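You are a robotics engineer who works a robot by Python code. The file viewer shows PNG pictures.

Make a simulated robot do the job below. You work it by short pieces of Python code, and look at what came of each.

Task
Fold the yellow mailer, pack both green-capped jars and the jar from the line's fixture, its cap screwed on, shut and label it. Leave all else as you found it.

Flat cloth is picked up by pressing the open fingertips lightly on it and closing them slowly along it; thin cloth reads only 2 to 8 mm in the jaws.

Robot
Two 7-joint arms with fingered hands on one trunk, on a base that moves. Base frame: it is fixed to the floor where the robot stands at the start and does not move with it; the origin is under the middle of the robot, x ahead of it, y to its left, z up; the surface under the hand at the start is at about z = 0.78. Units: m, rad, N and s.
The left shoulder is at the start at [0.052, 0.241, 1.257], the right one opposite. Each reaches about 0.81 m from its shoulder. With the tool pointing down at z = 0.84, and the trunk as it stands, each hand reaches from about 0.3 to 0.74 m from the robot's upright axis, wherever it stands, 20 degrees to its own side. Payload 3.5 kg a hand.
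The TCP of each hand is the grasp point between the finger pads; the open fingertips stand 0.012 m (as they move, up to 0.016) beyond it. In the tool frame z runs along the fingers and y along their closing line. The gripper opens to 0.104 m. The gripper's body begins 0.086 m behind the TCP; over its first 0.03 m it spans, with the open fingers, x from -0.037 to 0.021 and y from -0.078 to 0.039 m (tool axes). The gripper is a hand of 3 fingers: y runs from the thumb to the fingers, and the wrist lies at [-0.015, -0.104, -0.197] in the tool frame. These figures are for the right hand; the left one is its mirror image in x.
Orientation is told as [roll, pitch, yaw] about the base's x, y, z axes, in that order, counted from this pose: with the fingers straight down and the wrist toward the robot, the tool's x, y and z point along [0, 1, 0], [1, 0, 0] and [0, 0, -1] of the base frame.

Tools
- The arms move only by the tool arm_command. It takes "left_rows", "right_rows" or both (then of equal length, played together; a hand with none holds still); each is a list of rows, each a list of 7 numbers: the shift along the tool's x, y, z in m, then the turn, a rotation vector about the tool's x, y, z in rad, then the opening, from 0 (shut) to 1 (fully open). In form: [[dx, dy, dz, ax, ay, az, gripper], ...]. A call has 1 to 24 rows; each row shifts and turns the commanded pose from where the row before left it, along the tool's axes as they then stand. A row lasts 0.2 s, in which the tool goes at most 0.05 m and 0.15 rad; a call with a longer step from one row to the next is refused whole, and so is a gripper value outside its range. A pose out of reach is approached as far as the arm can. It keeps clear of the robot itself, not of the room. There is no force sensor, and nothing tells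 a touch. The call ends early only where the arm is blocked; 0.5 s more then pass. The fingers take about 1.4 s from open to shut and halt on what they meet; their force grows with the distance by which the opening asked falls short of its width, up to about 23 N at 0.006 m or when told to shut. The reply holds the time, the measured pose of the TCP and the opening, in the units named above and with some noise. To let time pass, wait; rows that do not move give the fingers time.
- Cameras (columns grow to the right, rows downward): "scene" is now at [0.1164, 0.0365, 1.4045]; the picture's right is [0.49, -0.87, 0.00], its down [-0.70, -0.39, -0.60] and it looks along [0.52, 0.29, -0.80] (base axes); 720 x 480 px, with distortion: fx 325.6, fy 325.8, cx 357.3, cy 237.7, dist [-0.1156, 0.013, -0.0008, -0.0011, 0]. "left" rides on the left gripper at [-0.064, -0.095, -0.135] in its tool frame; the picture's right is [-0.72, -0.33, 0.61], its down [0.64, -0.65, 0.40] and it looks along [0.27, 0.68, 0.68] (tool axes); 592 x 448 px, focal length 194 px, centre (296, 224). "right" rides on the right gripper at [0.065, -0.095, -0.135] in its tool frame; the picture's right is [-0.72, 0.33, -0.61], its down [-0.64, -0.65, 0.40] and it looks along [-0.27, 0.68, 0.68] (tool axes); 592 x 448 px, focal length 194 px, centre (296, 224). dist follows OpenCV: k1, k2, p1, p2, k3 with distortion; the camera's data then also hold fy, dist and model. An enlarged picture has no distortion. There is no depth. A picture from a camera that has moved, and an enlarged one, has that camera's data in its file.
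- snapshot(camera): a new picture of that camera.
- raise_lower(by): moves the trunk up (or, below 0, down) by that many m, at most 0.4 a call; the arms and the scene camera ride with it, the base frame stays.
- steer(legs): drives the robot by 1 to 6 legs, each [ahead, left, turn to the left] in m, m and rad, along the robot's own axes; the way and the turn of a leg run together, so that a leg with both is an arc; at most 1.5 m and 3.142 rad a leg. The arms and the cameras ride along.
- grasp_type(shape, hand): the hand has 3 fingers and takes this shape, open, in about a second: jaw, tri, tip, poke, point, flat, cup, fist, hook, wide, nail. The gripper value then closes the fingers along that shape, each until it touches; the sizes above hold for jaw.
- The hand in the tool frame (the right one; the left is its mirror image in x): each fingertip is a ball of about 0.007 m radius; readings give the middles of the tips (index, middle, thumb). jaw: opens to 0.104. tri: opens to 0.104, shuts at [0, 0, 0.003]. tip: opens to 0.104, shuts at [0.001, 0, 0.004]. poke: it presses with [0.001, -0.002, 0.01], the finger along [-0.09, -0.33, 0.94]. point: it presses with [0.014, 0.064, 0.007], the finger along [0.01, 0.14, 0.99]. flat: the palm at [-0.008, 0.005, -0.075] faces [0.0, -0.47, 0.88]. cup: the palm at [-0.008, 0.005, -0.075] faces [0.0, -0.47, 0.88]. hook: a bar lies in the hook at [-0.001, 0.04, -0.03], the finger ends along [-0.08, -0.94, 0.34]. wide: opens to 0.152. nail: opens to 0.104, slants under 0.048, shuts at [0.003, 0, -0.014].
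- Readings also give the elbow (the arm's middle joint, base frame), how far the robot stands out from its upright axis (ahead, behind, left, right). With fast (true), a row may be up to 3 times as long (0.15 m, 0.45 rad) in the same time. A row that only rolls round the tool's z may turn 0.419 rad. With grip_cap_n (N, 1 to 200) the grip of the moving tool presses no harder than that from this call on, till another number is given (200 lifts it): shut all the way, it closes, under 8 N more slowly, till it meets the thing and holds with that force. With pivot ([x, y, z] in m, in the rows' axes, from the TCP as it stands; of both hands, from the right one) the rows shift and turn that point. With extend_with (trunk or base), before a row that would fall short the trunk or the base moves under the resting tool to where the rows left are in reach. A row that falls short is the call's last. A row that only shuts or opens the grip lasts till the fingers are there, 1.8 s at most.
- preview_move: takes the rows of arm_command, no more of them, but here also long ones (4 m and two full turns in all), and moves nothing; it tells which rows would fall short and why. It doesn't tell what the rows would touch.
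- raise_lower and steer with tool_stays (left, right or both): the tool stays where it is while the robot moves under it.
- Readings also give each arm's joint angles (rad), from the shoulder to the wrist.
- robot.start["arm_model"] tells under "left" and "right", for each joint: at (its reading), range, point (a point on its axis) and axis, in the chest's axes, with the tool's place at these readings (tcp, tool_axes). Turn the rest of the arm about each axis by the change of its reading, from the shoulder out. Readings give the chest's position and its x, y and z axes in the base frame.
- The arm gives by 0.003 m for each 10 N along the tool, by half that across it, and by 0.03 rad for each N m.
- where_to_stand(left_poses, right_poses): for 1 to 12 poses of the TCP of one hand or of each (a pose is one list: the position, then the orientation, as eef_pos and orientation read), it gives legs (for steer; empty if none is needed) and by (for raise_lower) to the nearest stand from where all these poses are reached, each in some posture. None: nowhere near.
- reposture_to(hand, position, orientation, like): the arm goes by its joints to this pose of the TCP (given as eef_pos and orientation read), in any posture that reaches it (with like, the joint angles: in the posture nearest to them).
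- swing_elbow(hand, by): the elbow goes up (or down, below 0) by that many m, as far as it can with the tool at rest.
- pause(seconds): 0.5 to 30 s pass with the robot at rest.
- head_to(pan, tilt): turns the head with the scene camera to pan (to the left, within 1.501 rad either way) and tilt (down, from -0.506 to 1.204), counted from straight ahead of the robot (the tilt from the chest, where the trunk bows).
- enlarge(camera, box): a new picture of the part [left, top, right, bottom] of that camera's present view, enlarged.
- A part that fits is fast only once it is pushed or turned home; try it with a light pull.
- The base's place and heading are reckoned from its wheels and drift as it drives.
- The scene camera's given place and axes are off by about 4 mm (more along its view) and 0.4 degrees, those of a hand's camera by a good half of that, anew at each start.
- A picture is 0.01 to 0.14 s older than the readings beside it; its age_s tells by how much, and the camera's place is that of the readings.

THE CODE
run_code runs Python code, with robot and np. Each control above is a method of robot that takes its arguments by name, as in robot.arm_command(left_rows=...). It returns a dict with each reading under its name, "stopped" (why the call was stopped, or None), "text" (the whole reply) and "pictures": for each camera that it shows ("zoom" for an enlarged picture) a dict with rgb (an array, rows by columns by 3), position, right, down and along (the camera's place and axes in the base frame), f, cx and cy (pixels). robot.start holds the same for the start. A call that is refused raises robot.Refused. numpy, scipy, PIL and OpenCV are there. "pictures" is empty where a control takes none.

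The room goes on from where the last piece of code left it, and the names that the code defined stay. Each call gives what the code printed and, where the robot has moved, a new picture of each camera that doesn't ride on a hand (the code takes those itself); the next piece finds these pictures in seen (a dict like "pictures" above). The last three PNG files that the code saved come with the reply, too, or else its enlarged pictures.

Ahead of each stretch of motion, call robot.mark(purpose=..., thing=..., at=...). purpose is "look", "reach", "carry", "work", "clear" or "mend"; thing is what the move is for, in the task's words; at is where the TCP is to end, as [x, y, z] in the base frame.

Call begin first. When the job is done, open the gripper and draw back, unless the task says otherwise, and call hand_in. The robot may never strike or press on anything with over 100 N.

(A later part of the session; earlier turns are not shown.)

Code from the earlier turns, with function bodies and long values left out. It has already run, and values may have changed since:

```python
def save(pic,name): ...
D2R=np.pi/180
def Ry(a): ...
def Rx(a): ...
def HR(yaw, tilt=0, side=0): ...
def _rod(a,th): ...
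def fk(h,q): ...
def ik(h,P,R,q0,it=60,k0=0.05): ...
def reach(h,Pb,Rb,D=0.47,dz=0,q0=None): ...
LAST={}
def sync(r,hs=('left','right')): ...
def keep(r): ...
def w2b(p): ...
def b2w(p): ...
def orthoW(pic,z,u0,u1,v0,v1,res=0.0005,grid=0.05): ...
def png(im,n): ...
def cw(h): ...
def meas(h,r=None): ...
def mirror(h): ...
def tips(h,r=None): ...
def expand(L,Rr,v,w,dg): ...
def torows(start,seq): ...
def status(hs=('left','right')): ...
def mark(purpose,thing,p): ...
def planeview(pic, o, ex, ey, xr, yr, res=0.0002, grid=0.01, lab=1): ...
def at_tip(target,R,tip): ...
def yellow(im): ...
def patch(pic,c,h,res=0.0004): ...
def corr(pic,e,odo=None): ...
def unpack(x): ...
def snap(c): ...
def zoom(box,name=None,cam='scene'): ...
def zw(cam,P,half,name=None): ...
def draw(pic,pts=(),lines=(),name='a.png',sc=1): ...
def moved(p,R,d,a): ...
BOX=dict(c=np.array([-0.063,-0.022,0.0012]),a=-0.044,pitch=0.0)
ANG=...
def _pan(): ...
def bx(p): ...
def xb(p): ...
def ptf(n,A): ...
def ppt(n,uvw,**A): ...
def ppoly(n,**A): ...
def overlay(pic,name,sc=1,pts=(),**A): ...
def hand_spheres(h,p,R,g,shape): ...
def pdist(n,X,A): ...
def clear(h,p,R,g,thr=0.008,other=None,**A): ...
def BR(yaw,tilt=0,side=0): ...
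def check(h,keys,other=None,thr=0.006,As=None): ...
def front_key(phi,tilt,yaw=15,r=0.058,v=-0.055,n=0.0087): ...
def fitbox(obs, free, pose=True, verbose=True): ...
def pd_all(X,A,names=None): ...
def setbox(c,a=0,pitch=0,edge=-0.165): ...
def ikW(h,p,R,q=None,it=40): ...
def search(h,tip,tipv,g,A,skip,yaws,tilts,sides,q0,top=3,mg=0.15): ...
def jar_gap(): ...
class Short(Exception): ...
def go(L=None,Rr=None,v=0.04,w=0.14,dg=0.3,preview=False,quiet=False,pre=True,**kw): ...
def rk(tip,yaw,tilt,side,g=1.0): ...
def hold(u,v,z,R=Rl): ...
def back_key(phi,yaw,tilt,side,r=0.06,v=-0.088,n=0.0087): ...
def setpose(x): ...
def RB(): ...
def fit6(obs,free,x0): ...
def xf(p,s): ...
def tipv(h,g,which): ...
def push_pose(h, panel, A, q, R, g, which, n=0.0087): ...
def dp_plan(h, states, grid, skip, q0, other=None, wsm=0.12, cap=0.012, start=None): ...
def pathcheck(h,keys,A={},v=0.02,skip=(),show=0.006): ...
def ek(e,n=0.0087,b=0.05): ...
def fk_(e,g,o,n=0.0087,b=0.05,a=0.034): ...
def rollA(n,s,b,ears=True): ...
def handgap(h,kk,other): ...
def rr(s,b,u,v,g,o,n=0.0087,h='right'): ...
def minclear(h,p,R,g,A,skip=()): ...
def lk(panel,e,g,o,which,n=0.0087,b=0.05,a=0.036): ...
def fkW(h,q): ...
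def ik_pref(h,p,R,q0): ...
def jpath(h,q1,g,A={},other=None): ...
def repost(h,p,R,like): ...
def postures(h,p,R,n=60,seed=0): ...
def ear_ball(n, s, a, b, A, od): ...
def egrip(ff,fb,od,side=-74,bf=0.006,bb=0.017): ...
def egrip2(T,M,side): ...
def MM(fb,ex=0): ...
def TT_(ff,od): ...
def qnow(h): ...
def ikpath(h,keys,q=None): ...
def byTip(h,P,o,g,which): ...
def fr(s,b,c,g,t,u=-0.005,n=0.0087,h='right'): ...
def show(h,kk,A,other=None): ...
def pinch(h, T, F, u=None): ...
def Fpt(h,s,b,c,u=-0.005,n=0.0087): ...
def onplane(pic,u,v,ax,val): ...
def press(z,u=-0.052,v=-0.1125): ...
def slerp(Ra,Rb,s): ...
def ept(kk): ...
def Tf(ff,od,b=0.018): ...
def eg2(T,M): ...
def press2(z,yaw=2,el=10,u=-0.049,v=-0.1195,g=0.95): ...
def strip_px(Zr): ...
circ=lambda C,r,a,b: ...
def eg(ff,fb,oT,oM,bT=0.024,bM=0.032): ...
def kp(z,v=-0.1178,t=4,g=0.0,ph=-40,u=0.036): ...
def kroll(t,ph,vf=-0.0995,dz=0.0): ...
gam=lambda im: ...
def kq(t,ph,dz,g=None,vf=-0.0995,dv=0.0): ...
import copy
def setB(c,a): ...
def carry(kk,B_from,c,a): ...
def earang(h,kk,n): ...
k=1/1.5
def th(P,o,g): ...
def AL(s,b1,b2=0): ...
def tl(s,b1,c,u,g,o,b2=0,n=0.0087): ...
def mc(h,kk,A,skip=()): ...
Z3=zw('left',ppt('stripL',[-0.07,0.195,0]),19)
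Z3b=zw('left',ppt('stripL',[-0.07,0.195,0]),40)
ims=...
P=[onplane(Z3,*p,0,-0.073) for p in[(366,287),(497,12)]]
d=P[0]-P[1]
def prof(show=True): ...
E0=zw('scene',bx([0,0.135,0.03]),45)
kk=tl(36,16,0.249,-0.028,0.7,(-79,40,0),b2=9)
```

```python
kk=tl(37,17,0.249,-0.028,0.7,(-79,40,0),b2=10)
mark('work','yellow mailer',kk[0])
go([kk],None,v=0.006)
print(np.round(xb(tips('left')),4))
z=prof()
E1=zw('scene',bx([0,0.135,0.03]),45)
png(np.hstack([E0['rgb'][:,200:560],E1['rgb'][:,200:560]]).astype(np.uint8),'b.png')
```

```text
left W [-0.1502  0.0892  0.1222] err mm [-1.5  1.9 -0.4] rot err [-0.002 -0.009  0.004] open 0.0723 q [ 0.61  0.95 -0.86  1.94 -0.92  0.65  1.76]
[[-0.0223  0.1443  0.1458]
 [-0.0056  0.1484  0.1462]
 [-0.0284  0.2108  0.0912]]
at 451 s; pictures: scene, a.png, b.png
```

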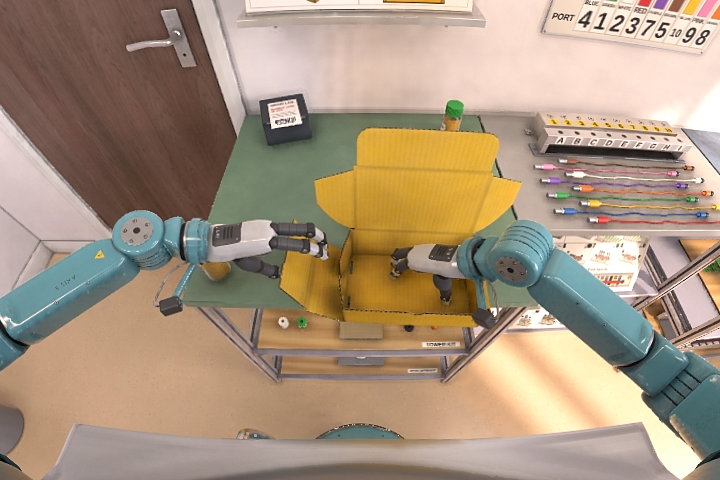

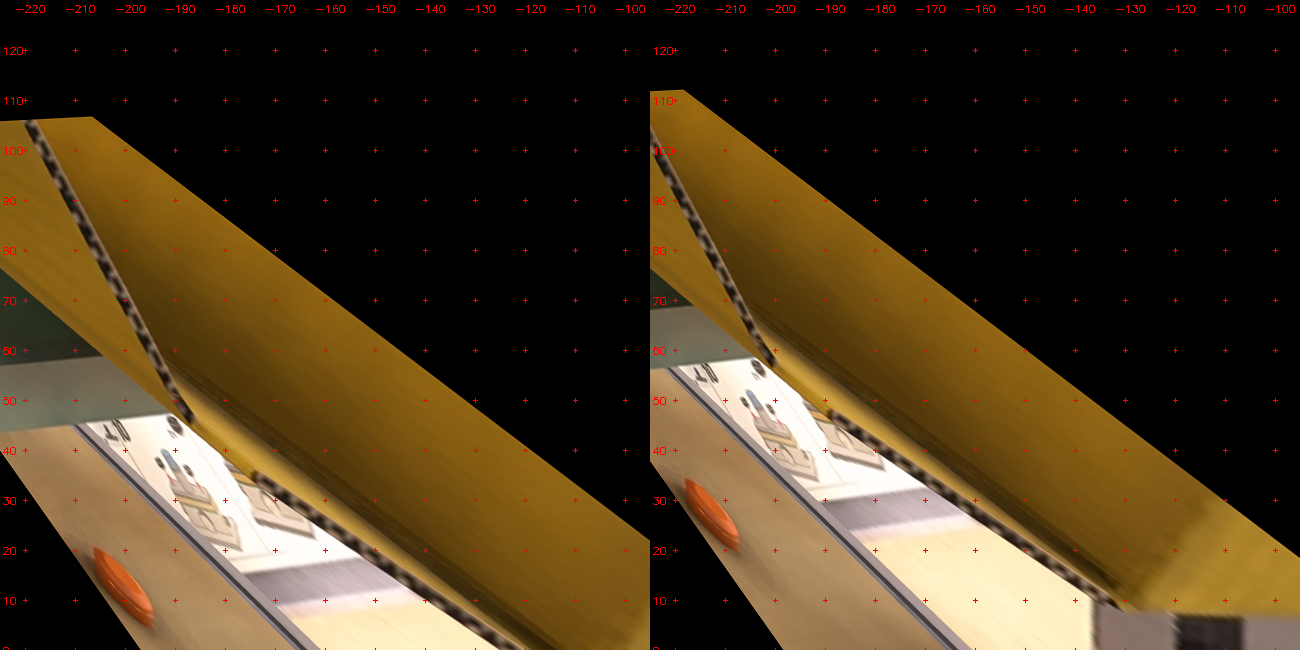

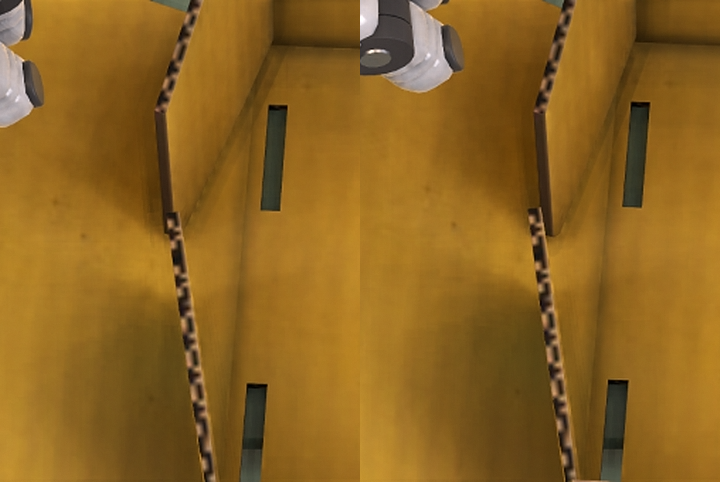

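```python
B1=copy.deepcopy(BOX);pR,RR_,gR=cw('right')
spec=[(47,20,11,0.246,-0.022,0.78,(-81,39,0),0.0),(61,20,11,0.240,-0.014,0.88,(-84,37,0),0.014),(75,20,10,0.231,-0.008,0.96,(-87,35,0),0.030),(86,19,9,0.222,-0.004,1.0,(-89,32,0),0.046)]
Lk=[];Rk=[]
for s,b1,b2,c,u,g,o,du in spec:
    BOX['c']=B1['c']+[max(du-0.007,0),0,0]
    kk=tl(s,b1,c,u,g,o,b2=b2);kr=(pR+[du,0,0],RR_,gR);Lk.append(kk);Rk.append(kr)
    print(s,np.round(kk[0],3),mc('left',kk,AL(s,b1,b2),skip=('thumb3','thumb2.8')),[x for x in clear('left',*kk,other=kr,**AL(s,b1,b2)) if 'inner' not in x],round(handgap('left',kk,kr)*1000))
q=ikpath('left',Lk)
mark('work','yellow mailer',Lk[-1][0])
go(Lk,Rk,v=0.012)
ANG.update(AL(86,19,9))
Z=zoom([240,150,540,350]);overlay(Z,'a.png',1.5)
Lc=snap('left');overlay(Lc,'c.png',1.5)
```

```text
47 [-0.144  0.062  0.138] (5, 'innerL:thumb2.5') [] 109
61 [-0.132  0.029  0.148] (7, 'innerL:thumb2.5') [] 84
75 [-0.114 -0.002  0.147] (8, 'innerL:thumb2.5') [] 59
86 [-0.096 -0.022  0.139] (9, 'innerL:thumb2.5') [] 36
[-0.144  0.062  0.138] [ 0.77  0.91 -0.99  1.94 -0.96  0.63  1.88] e 0.0000 m 0.57 elbow z 0.25
[-0.132  0.029  0.148] [ 0.95  0.82 -1.13  1.88 -1.01  0.62  1.98] e 0.0000 m 0.63 elbow z 0.26
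[-0.114 -0.002  0.147] [ 1.08  0.7  -1.23  1.76 -1.01  0.65  2.  ] e 0.0000 m 0.75 elbow z 0.26
[-0.096 -0.022  0.139] [ 1.17  0.6  -1.31  1.63 -0.99  0.69  1.99] e 0.0000 m 0.88 elbow z 0.27
left W [-0.0986 -0.02    0.1409] err mm [-2.6  2.2  1.4] rot err [ 0.006 -0.005  0.004] open 0.0935 q [ 1.04  0.56 -1.11  1.65 -1.19  0.8   2.1 ]
right W [-0.0933 -0.1104  0.0117] err mm [-0.7  0.8  4.5] rot err [-0.003 -0.004  0.001] open 0.0928 q [ 0.57  0.59 -0.73  1.87  0.85 -1.09 -0.2 ]
at 456 s; pictures: scene, a.png, c.png
```

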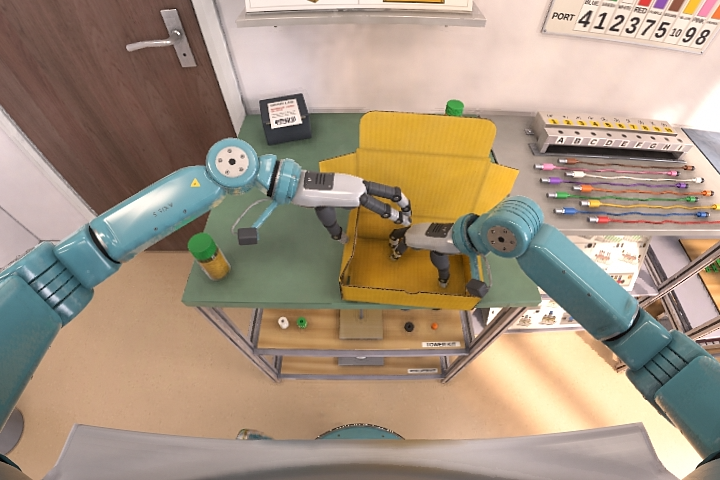

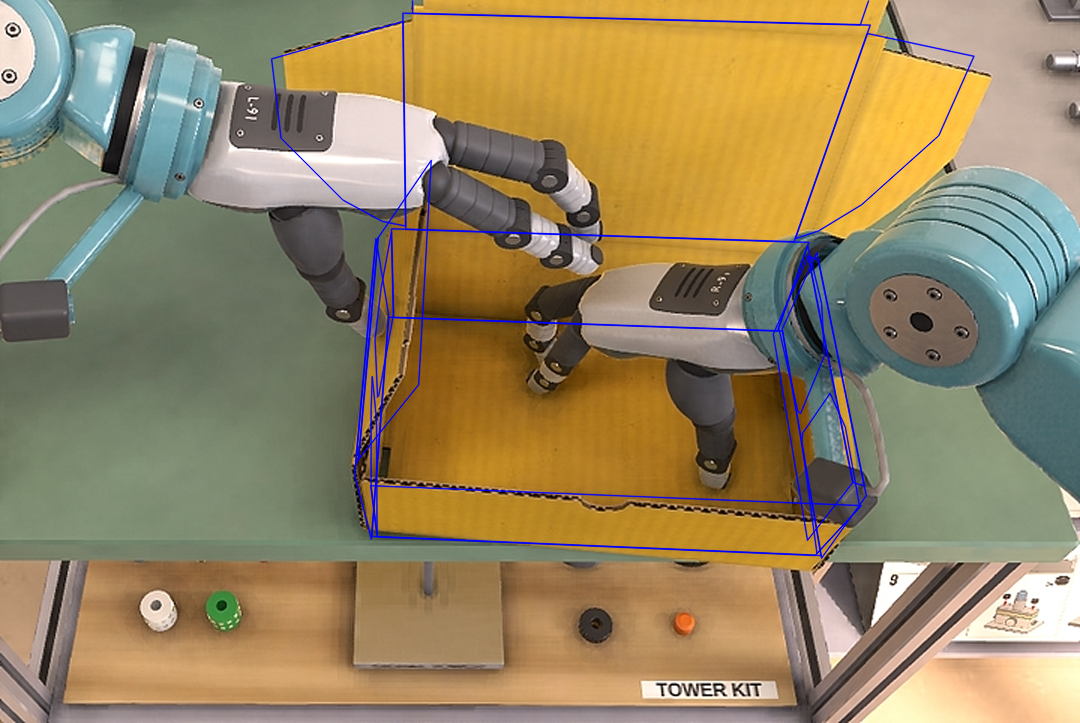

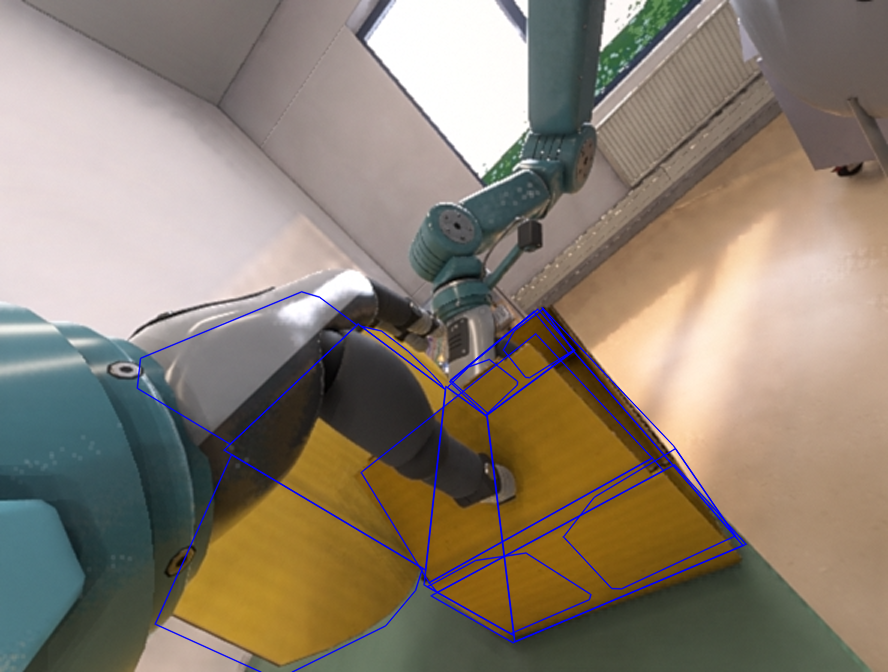

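```python
print(LAST['left_fingertips'],LAST['right_fingertips'])
print(np.round(xb(tips('left')),4))
Za=zoom([325,235,405,315],'a.png');Zb=zoom([345,175,445,255],'b.png')
Zc=zoom([270,170,520,440],'c.png','left')
```

```text
[[-0.0062, 0.0571, 0.0033], [0.0109, 0.0589, 0.0038], [-0.0012, -0.0554, 0.0018]] [[0.0065, 0.0487, 0.0057], [-0.011, 0.0521, 0.0043], [0.0029, -0.0589, 0.0022]]
[[-0.011   0.0217  0.1668]
 [ 0.0061  0.0202  0.1674]
 [-0.0078  0.1183  0.1091]]
at 460 s; pictures: a.png, b.png, c.png
```

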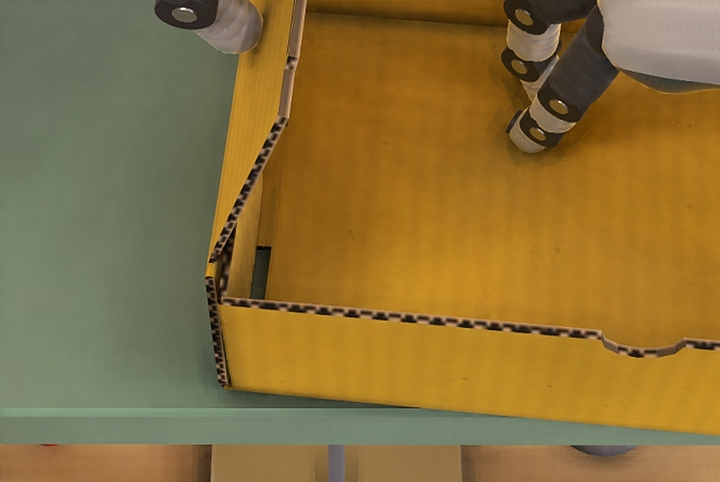

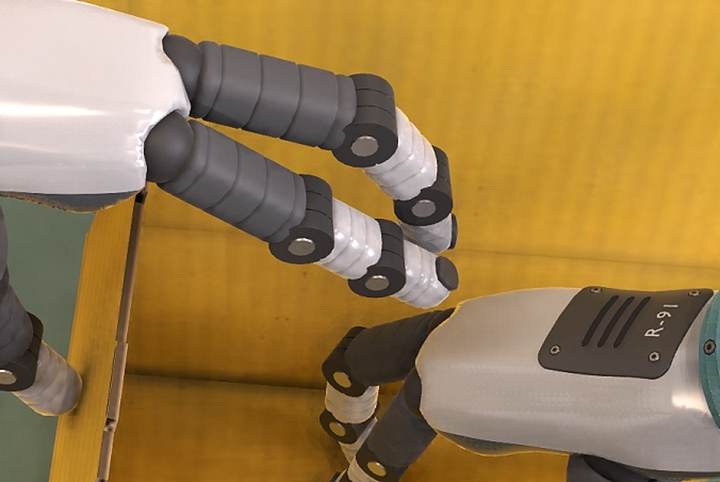

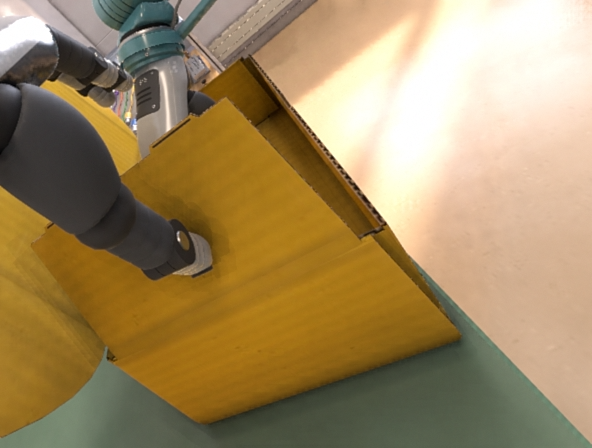

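```python
r=robot.snapshot(camera='scene');print([k_ for k_ in r if k_!='pictures'])
print({k_:r[k_] for k_ in r if 'finger' in k_ or 'opening' in k_ or 'eef_pos' in k_})
Z=zoom([240,150,540,350],'a.png');Za=zoom([325,235,405,315],'b.png');Zc=zoom([270,170,520,440],'c.png','left')
```

```text
['stopped', 'text', 'taken']
{}
at 464 s; pictures: a.png, b.png, c.png
```

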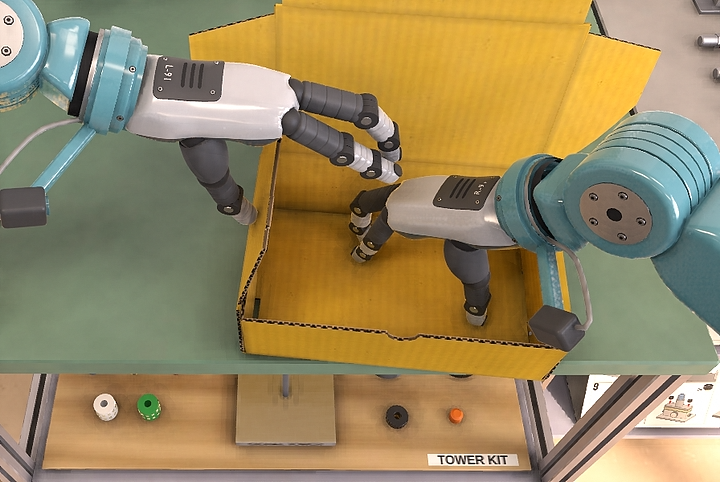

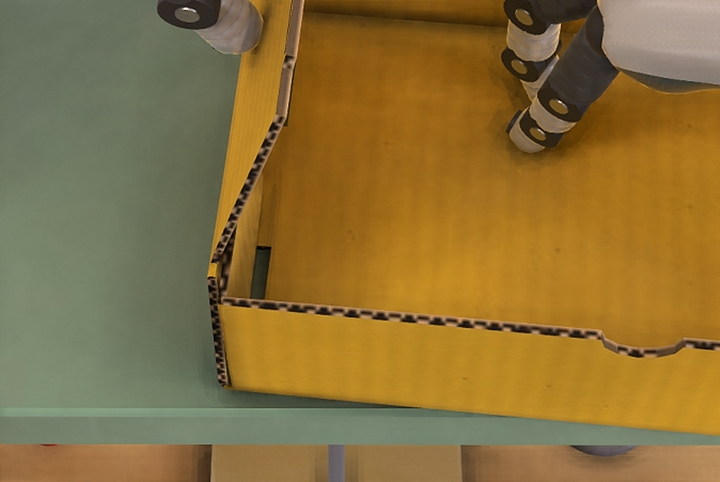

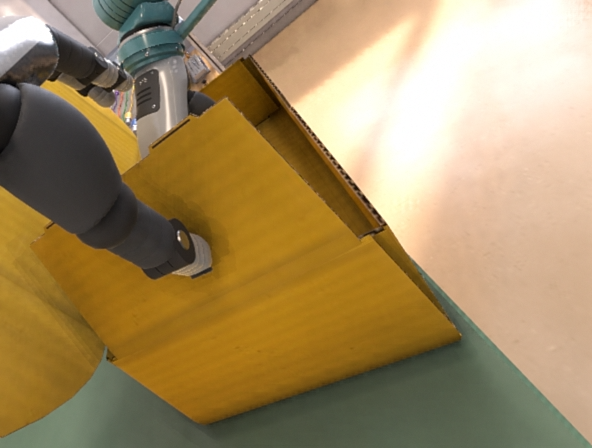

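```python
obs=[(Z,275,3,'lid',(0.2835,0.107)),(Z,589,23,'lid',(0.2835,-0.107)),(Z,543,380,'base',(-0.0725,-0.118)),(Za,228,388,'base',(-0.0725,0.118)),(Za,222,300,'front',(-0.144,0.115)),(Za,212,279,'sideL',(-0.073,0.191)),(Za,281,118,'innerL',(-0.0655,0.269)),
(Zc,460,338,'sideL',(-0.073,0.118)),(Zc,202,423,'sideL',(0.073,0.118)),(Zc,109,357,'sideL',(0.073,0.191)),(Zc,374,231,'sideL',(-0.073,0.191)),(Zc,226,98,'innerL',(-0.0655,0.269)),(Zc,31,244,'innerL',(0.0655,0.269)),(Zc,247,57,'front',(-0.144,-0.115)),(Zc,384,227,'front',(-0.144,0.115))]
ANG['stripL']=10
fit6(obs,['front','back','sideL','innerL'],[*BOX['c'],-5*D2R,0,0]);print({n:round(float(ANG[n]),1) for n in ANG})
overlay(Z,'a.png',1.5);overlay(Zc,'c.png',1.5)
print(np.round(xb(tips('right')),4),np.round(xb(tips('left')),4))
```

```text
[-0.0966 -0.0916  0.0002] [-5.5844 -0.453   0.1283 84.1895 81.7923 90.1298  3.966 ] [0.9 0.7 0.4 0.9 0.6 1.6 0.2 1.7 1.1 2.6 1.8 1.1 0.9 1.1 0.3]
{'front': 84.2, 'back': 81.8, 'lid': 1.0, 'tuck': 0.0, 'earFL': 86.0, 'earFR': 90.0, 'earBL': 86.0, 'earBR': 90.0, 'dustL': 0.0, 'dustR': -16.0, 'sideL': 90.1, 'sideR': 90.0, 'stripL': 10.0, 'stripR': 64.0, 'innerL': 4.0, 'innerR': 115.0}
[[ 0.0235  0.0275  0.0073]
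 [ 0.0404  0.0218  0.0088]
 [-0.0261 -0.0681  0.0076]] [[-0.0103  0.0208  0.1679]
 [ 0.0069  0.0203  0.1684]
 [-0.0125  0.1174  0.11  ]]
at 464 s; pictures: a.png, c.png
```

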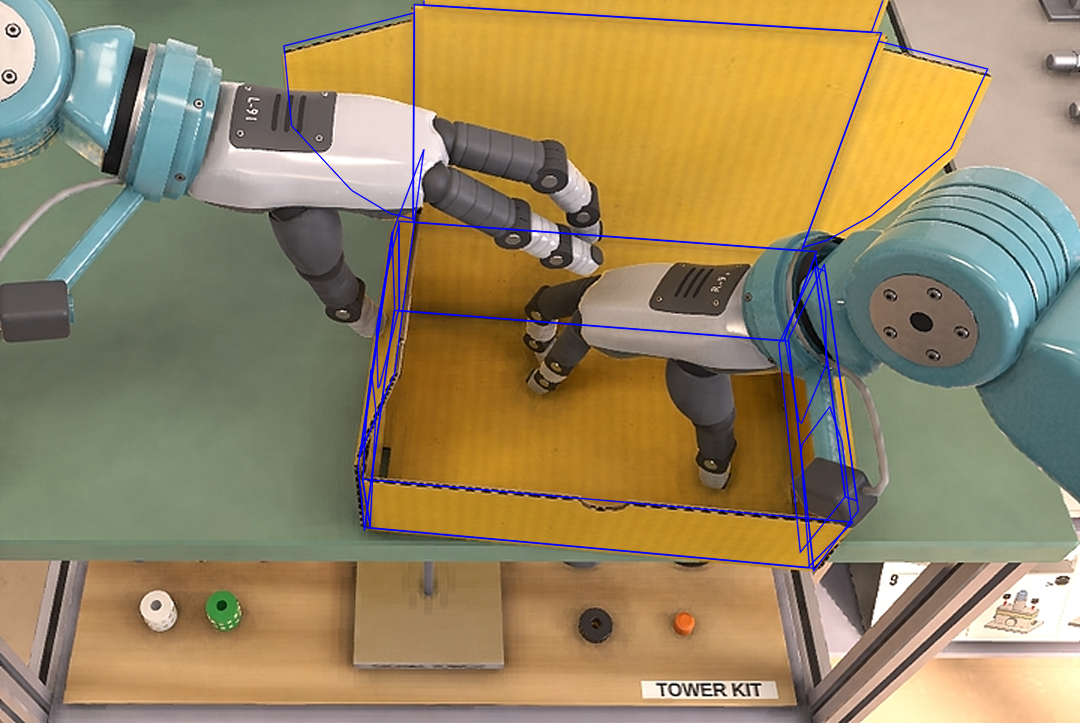

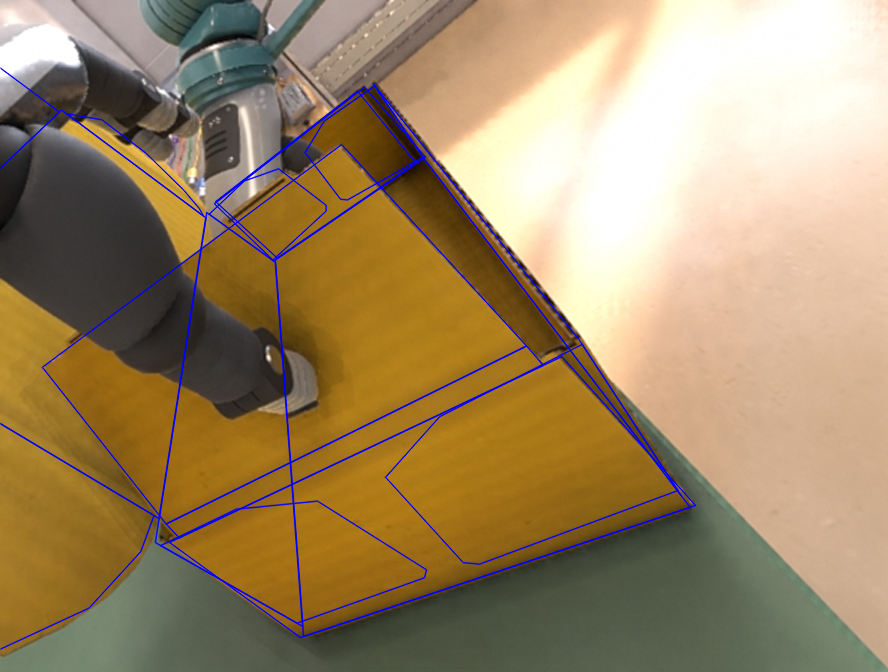

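```python
BOX['c'][2]=0.0012;BOX['pitch']=0;BOX['roll']=0
spec=[(89.5,12,5,0.2135,32,0.9),(91,32,8,0.2135,31,0.9),(90,52,10,0.2135,30,0.9),(79,68,10,0.2135,29,0.9),(68,82,10,0.2135,28,0.9),(60,92,10,0.2135,27,0.9)]
Lk=[]
for s,b1,b2,c,t,g in spec:
    kk=tl(s,b1,c,-0.008,g,(-88,t,0),b2=b2);Lk.append(kk)
    print(s,b1,np.round(xb(kk[0]+kk[1]@tipv('left',g,'thumb')),4),mc('left',kk,AL(s,b1,b2),skip=('thumb3','thumb2.8')),[x for x in clear('left',*kk,other=cw('right'),**AL(s,b1,b2)) if 'inner' not in x],round(handgap('left',kk,meas('right')+(0.9,))*1000))
q=ikpath('left',Lk)
c=cw('left');print(xb(c[0]+c[1]@tipv('left',1,'thumb')))
```

```text
89.5 12 [-0.008   0.1212  0.0972] (8, 'innerL:thumb2.5') [] 29
91 32 [-0.008   0.1093  0.0963] (10, 'innerL:thumb2.5') ['hands:middle3.0-palm0.2 23'] 19
90 52 [-0.008   0.1029  0.0923] (11, 'innerL:thumb2.5') ['hands:middle3.0-palm0.2 14'] 10
79 68 [-0.008   0.1152  0.0895] (11, 'innerL:thumb2.5') ['hands:middle3.0-palm0.0 18'] 14
68 82 [-0.008   0.1277  0.0847] (11, 'innerL:thumb2.5') ['hands:middle3.0-palm0.0 22'] 18
60 92 [-0.008   0.1363  0.0796] (11, 'innerL:thumb2.5') ['hands:middle3.0-palm0.0 25'] 22
[-0.096 -0.015  0.129] [ 1.05  0.56 -1.14  1.59 -1.1   0.83  1.99] e 0.0000 m 0.93 elbow z 0.25
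[-0.097 -0.028  0.127] [ 1.1   0.54 -1.22  1.58 -1.09  0.78  2.01] e 0.0000 m 0.93 elbow z 0.25
[-0.097 -0.034  0.122] [ 1.14  0.53 -1.28  1.57 -1.08  0.74  2.02] e 0.0000 m 0.93 elbow z 0.26
[-0.096 -0.023  0.119] [ 1.17  0.56 -1.32  1.58 -1.04  0.74  1.99] e 0.0000 m 0.93 elbow z 0.27
[-0.095 -0.011  0.113] [ 1.18  0.58 -1.34  1.58 -1.02  0.74  1.97] e 0.0000 m 0.94 elbow z 0.27
[-0.094 -0.003  0.107] [ 1.19  0.6  -1.37  1.57 -1.    0.74  1.95] e 0.0000 m 0.94 elbow z 0.28
[-0.0096  0.1185  0.105 ]
at 464 s; pictures: none, as the robot has not moved
```

```python
spec=[(89.5,11,5,0.2135,32,0.88),(91,32,8,0.2135,31,0.8),(90,52,10,0.2135,30,0.76)]
Lk=[tl(s,b1,c,-0.008,g,(-88,t,0),b2=b2) for s,b1,b2,c,t,g in spec]
print([round(handgap('left',kk,meas('right')+(0.9,))*1000) for kk in Lk])
mark('work','yellow mailer',Lk[-1][0])
go(Lk,None,v=0.005)
print(np.round(xb(tips('left')),4),LAST['left_fingertips'])
ANG.update(AL(90,52,10))
Z=zoom([240,150,540,350]);overlay(Z,'a.png',1.5)
Za=zw('scene',ppt('stripL',[-0.068,0.2,0]),30,'b.png')
```

```text
[30, 21, 13]
left W [-0.0969 -0.0227  0.1197] err mm [0.1 5.4 1. ] rot err [ 0.01  -0.008 -0.003] open 0.0824 q [ 1.04  0.52 -1.14  1.58 -1.2   0.84  2.06]
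[[-0.0119  0.0269  0.1355]
 [ 0.0051  0.0256  0.1376]
 [-0.0082  0.1054  0.093 ]] [[-0.0061, 0.0445, 0.0055], [0.0109, 0.0471, 0.0047], [-0.0001, -0.0446, 0.0042]]
at 468 s; pictures: scene, a.png, b.png
```

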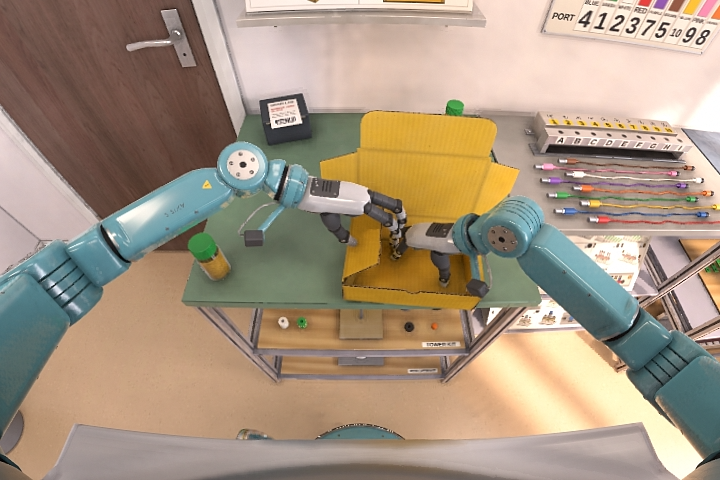

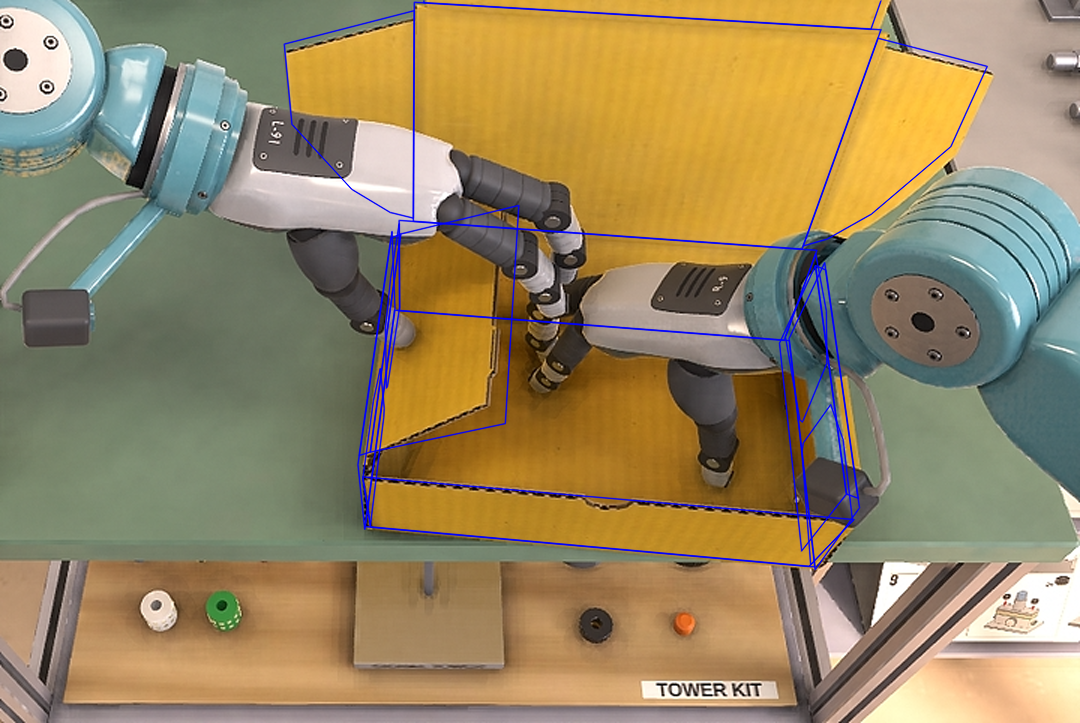

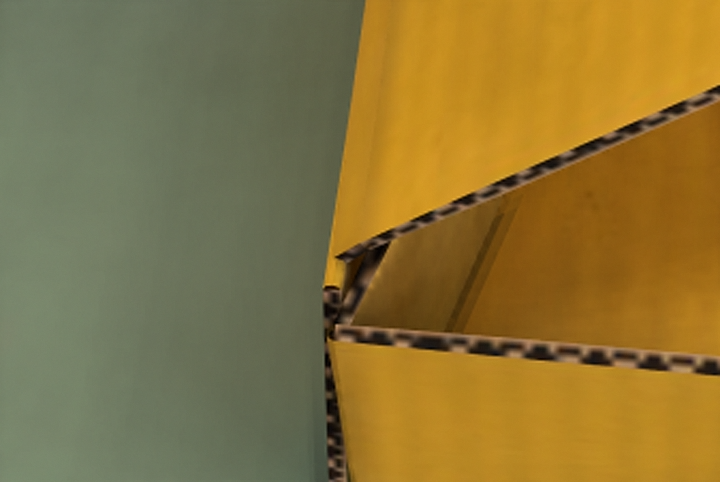

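```python
ANG['innerL']=2
obs=[(Z,487*k,404*k,'innerL',(-0.0655,0.269)),(Za,331,291,'sideL',(-0.073,0.191)),(Za,341,260,'stripL',(-0.068,0.192)),(Za,715,95,'innerL',(-0.067,0.243)),(Za,338,331,'front',(-0.144,0.115)),(Z,366*k,528*k,'base',(-0.0725,0.118)),(Z,815*k,568*k,'base',(-0.0725,-0.118)),(Z,414*k,5*k,'lid',(0.2835,0.107)),(Z,884*k,35*k,'lid',(0.2835,-0.107))]
obs.pop(3)
fitbox(obs,['sideL','stripL','front','back'])
T=tips('left')[2];Rp,tp=ptf('innerL',ANG);print('thumb in panel',np.round((T-tp)@Rp,4),np.round(xb(T),4))
```

```text
c [-0.0968 -0.0923  0.0012] a -5.5 deg {'sideL': np.float64(92.1), 'stripL': np.float64(41.8), 'front': np.float64(84.4), 'back': np.float64(82.7)} res mm [0.4 0.1 0.5 1.4 0.5 0.9 0.8 0.6]
thumb in panel [-0.0079  0.2116 -0.0077] [-0.0079  0.106   0.093 ]
at 468 s; pictures: none, as the robot has not moved
```

```python
off=RB()@np.array([0,-0.0022,-0.0012])
def tl2(s,b1,c,t,g):
    kk=tl(s,b1,c,-0.008,g,(-88,t,0),b2=3,n=0.0077);return (kk[0]+off,kk[1],kk[2])
Lk=[tl2(86,55,0.212,29,0.76),tl2(76,72,0.212,28,0.76)]
for kk in Lk+[tl2(66,86,0.212,27,0.76),tl2(60,95,0.212,26,0.76)]:print(np.round(xb(kk[0]+kk[1]@tipv('left',kk[2],'thumb')),4),round(handgap('left',kk,meas('right')+(0.9,))*1000))
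mark('work','yellow mailer',Lk[-1][0])
go(Lk,None,v=0.004)
ANG.update(AL(76,72,3))
T=tips('left')[2];print(np.round(xb(T),4))
Z=zoom([240,150,540,350]);overlay(Z,'a.png',1.5)
Za=zw('scene',ppt('stripL',[-0.068,0.21,0]),34,'b.png')
```

```text
[-0.008   0.1087  0.0905] 14
[-0.008   0.119   0.0869] 19
[-0.008   0.1299  0.0817] 26
[-0.008   0.1359  0.0774] 30
left W [-0.0975 -0.0118  0.1127] err mm [-1.7  1.7  0.8] rot err [ 0.002 -0.008 -0.002] open 0.0791 q [ 1.04  0.55 -1.15  1.59 -1.21  0.85  2.05]
[-0.0111  0.1209  0.0866]
at 469 s; pictures: scene, a.png, b.png
```

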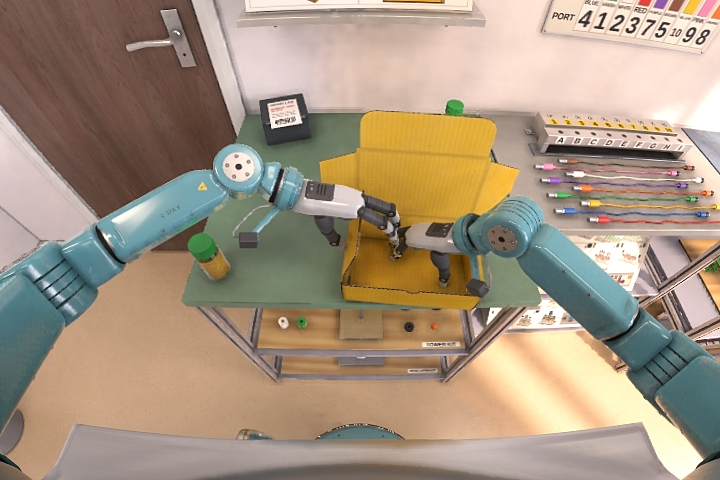

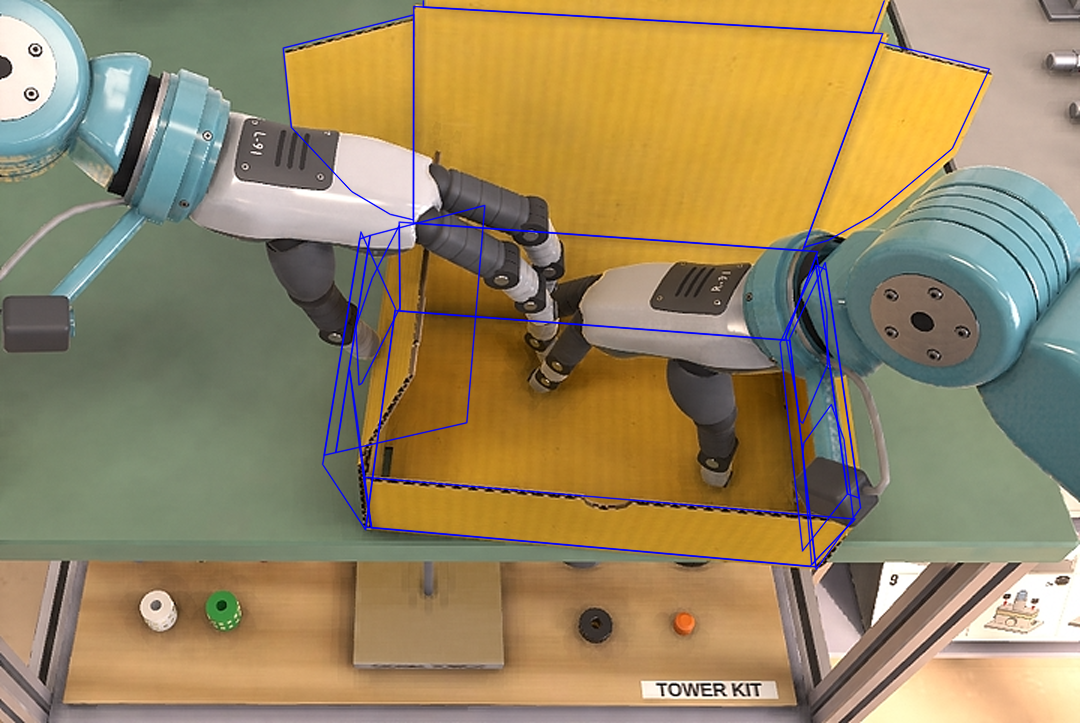

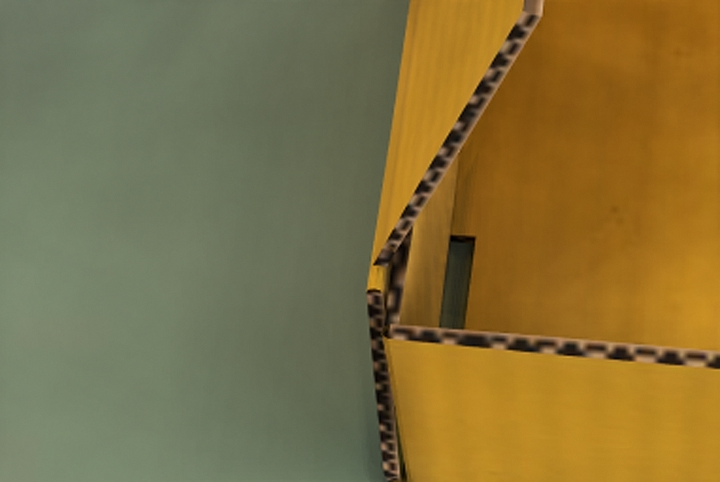

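```python
off=RB()@np.array([0,-0.003,-0.001])
Lk=[tl2(92,40,0.2095,28,0.72),tl2(92,61,0.2125,28,0.70)]
for kk in Lk:print(np.round(xb(kk[0]+kk[1]@tipv('left',kk[2],'thumb')),4),round(handgap('left',kk,meas('right')+(0.9,))*1000))
print(clear('left',*Lk[-1],**AL(92,61,3)))
mark('work','yellow mailer',Lk[-1][0])
go(Lk,None,v=0.005)
ANG.update(AL(92,60,3))
T=tips('left')[2];print(np.round(xb(T),4))
Z=zoom([240,150,540,350]);overlay(Z,'a.png',1.5)
Za=zw('scene',ppt('stripL',[-0.068,0.21,0]),34,'b.png')
```

```text
[-0.008   0.1051  0.0907] 12
[-0.008   0.0961  0.0881] 4
['innerL:thumb3.0 -4']
left W [-0.0989 -0.0271  0.1127] err mm [-1.   6.5  1.1] rot err [ 0.016 -0.009  0.   ] open 0.0744 q [ 1.07  0.51 -1.18  1.59 -1.25  0.82  2.11]
[-0.0099  0.1082  0.0872]
at 471 s; pictures: scene, a.png, b.png
```

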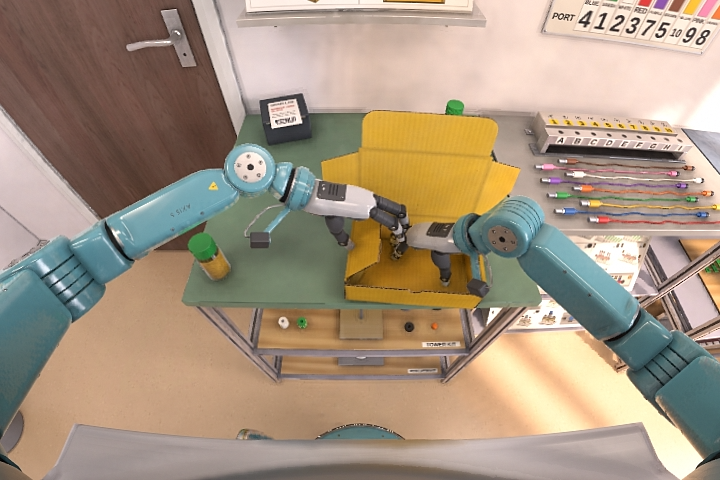

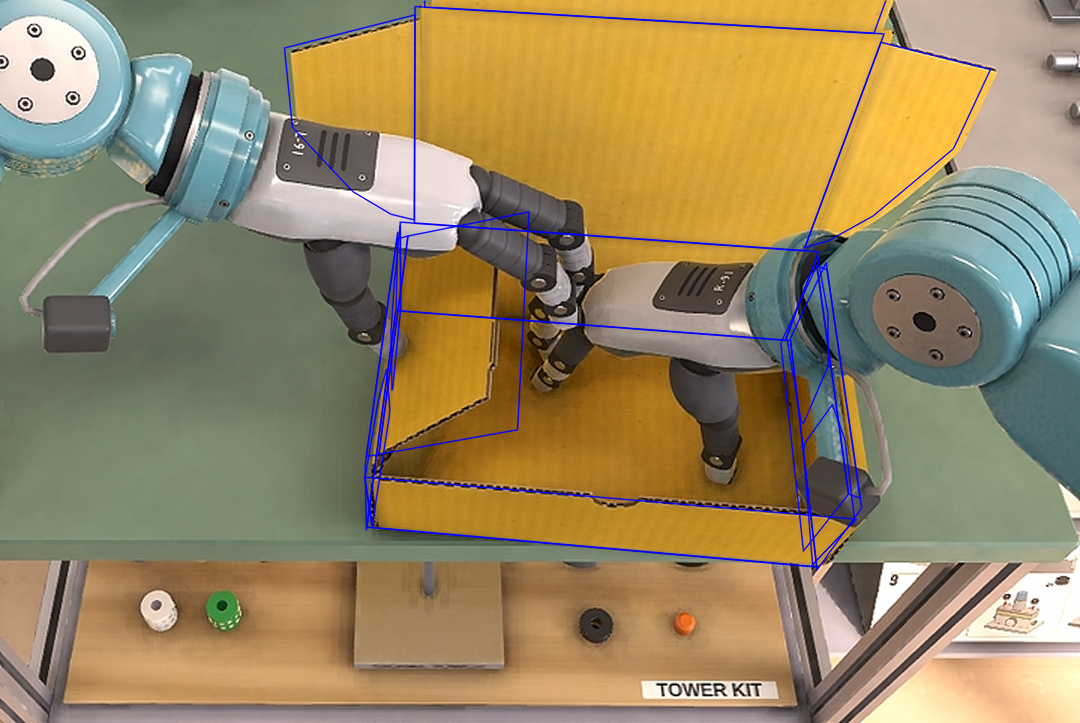

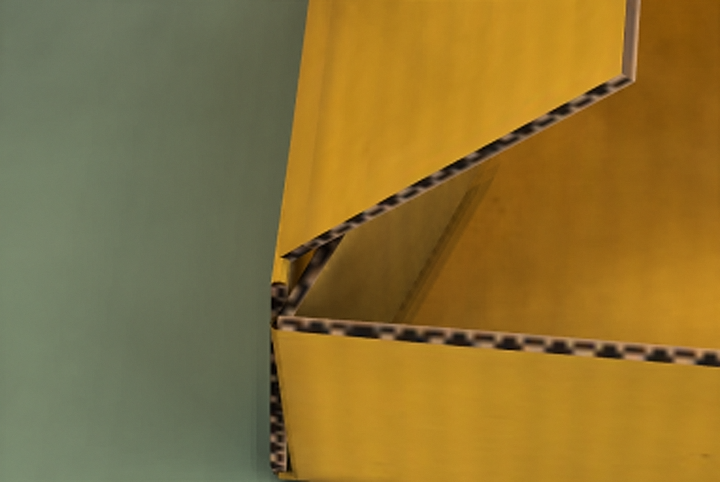

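```python
ANG['innerL']=2
obs=[(Za,628,75,'innerL',(-0.0655,0.269)),(Za,279,288,'sideL',(-0.073,0.191)),(Za,287,259,'stripL',(-0.068,0.192)),(Za,282,322,'front',(-0.144,0.115)),(Za,281,474,'base',(-0.0725,0.118)),(Z,818*k,566*k,'base',(-0.0725,-0.118)),(Z,418*k,6*k,'lid',(0.2835,0.107)),(Z,887*k,32*k,'lid',(0.2835,-0.107))]
fitbox(obs,['sideL','stripL','front','back'])
T=tips('left')[2];Rp,tp=ptf('innerL',ANG);print('thumb in panel',np.round((T-tp)@Rp,4),LAST['left_fingertips'],LAST['right_fingertips'])
print(handgap('left',meas('left')+(0.7,),meas('right')+(0.9,)))
Zc=zoom([270,170,520,440],None,'left');overlay(Zc,'a.png',1.5)
Zd=zw('left',ppt('stripL',[0.07,0.193,0]),22,'b.png');Ze=zw('left',ppt('stripL',[-0.07,0.193,0]),22,'c.png')
```

```text
c [-0.0957 -0.095   0.0012] a -5.0 deg {'sideL': np.float64(92.9), 'stripL': np.float64(36.5), 'front': np.float64(84.5), 'back': np.float64(82.8)} res mm [0.1 0.2 0.3 1.7 1.6 2.3 0.6 0.3]
thumb in panel [-0.0103  0.204  -0.0067] [[-0.0065, 0.0409, 0.004], [0.0115, 0.042, 0.0041], [-0.0002, -0.0499, 0.0018]] [[0.0054, 0.0478, 0.006], [-0.011, 0.0521, 0.0043], [0.0008, -0.0597, 0.0019]]
0.008805414494822292
at 471 s; pictures: a.png, b.png, c.png
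```

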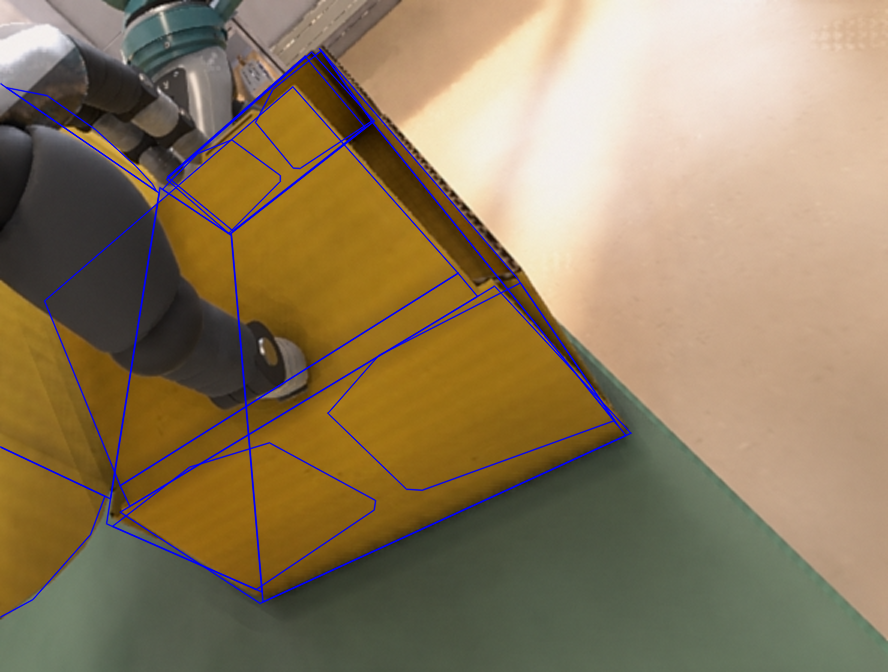

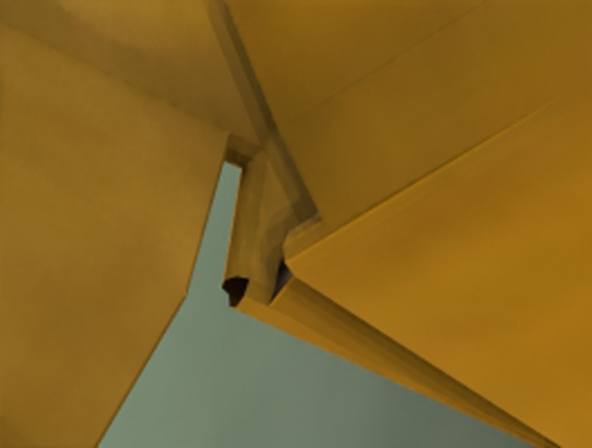

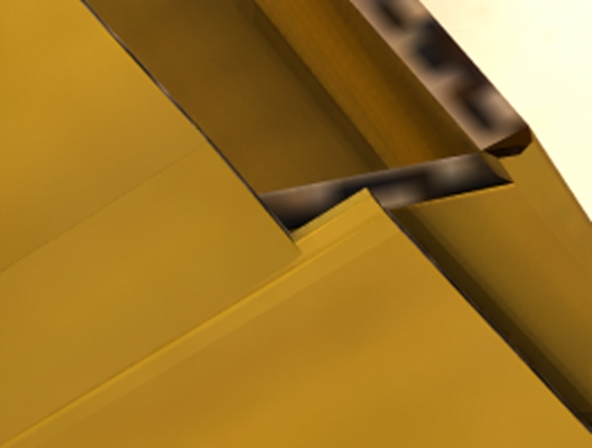

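```python
BOX['c'][1]=-0.094
def tl3(s,b1,c,t,g,dv=0,dz=0):
    kk=tl(s,b1,c,-0.008,g,(-88,t,0),b2=2,n=0.0078);return (kk[0]+RB()@[0,dv,dz],kk[1],kk[2])
spec=[(91,19,0.209,31,0.68,0,0),(91,21,0.2195,34,0.66,-0.001,0),(92,40,0.2195,37,0.62,-0.003,-0.0005),(92,60,0.2195,39,0.58,-0.003,-0.002)]
Lk=[tl3(*x) for x in spec]
for x,kk in zip(spec,Lk):print(x[:2],np.round(xb(kk[0]+kk[1]@tipv('left',kk[2],'thumb')),4),round(handgap('left',kk,meas('right')+(0.9,))*1000),mc('left',kk,AL(x[0],x[1],2),skip=('thumb3','thumb2.8')))
for x in[(80,72,0.219,37,0.6,-0.002,-0.002),(68,85,0.219,35,0.62,-0.001,-0.002),(60,95,0.219,33,0.62,0,-0.002)]:
    kk=tl3(*x);print(x[:2],np.round(xb(kk[0]+kk[1]@tipv('left',kk[2],'thumb')),4),round(handgap('left',kk,meas('right')+(0.9,))*1000),mc('left',kk,AL(x[0],x[1],2),skip=('thumb3','thumb2.8')))
```

```text
(91, 19) [-0.008   0.1174  0.0927] 27 (9, 'innerL:thumb2.5')
(91, 21) [-0.008   0.1115  0.1023] 32 (8, 'innerL:thumb2.5')
(92, 40) [-0.008   0.0984  0.0985] 25 (8, 'innerL:thumb2.5')
(92, 60) [-0.008   0.0904  0.0907] 17 (6, 'innerL:thumb2.5')
(80, 72) [-0.008   0.107   0.0894] 28 (7, 'innerL:thumb2.5')
(68, 85) [-0.008   0.1224  0.0848] 37 (7, 'innerL:thumb2.5')
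(60, 95) [-0.008   0.1319  0.0796] 42 (8, 'innerL:thumb2.5')
at 471 s; pictures: none, as the robot has not moved
```

```python
spec=[(91,19,0.209,30,0.68,0,0),(91,21,0.2195,32,0.64,-0.001,0),(92,40,0.2195,34,0.58,-0.003,-0.0005),(92,60,0.2195,35,0.54,-0.003,-0.002)]
Lk=[tl3(*x) for x in spec]
gaps=[round(handgap('left',kk,meas('right')+(0.9,))*1000) for kk in Lk];print(gaps);assert min(gaps)>10
mark('work','yellow mailer',Lk[-1][0])
go(Lk,None,v=[0.008,0.006,0.005,0.004])
ANG.update(AL(92,60,2))
T=tips('left')[2];print(np.round(xb(T),4),LAST['left_fingertips'])
Z=zoom([240,150,540,350]);overlay(Z,'a.png',1.5)
Za=zw('scene',ppt('stripL',[-0.068,0.215,0]),36,'b.png')
```

```text
[26, 30, 22, 14]
left W [-0.0979 -0.0297  0.1156] err mm [-0.7  1.6  1.7] rot err [ 0.002 -0.004 -0.003] open 0.0547 q [ 0.97  0.51 -1.08  1.55 -1.12  0.82  1.94]
[-0.0084  0.0917  0.0917] [[-0.0066, 0.0346, 0.004], [0.0119, 0.0351, 0.0046], [0.0003, -0.0358, 0.0027]]
at 474 s; pictures: scene, a.png, b.png
```

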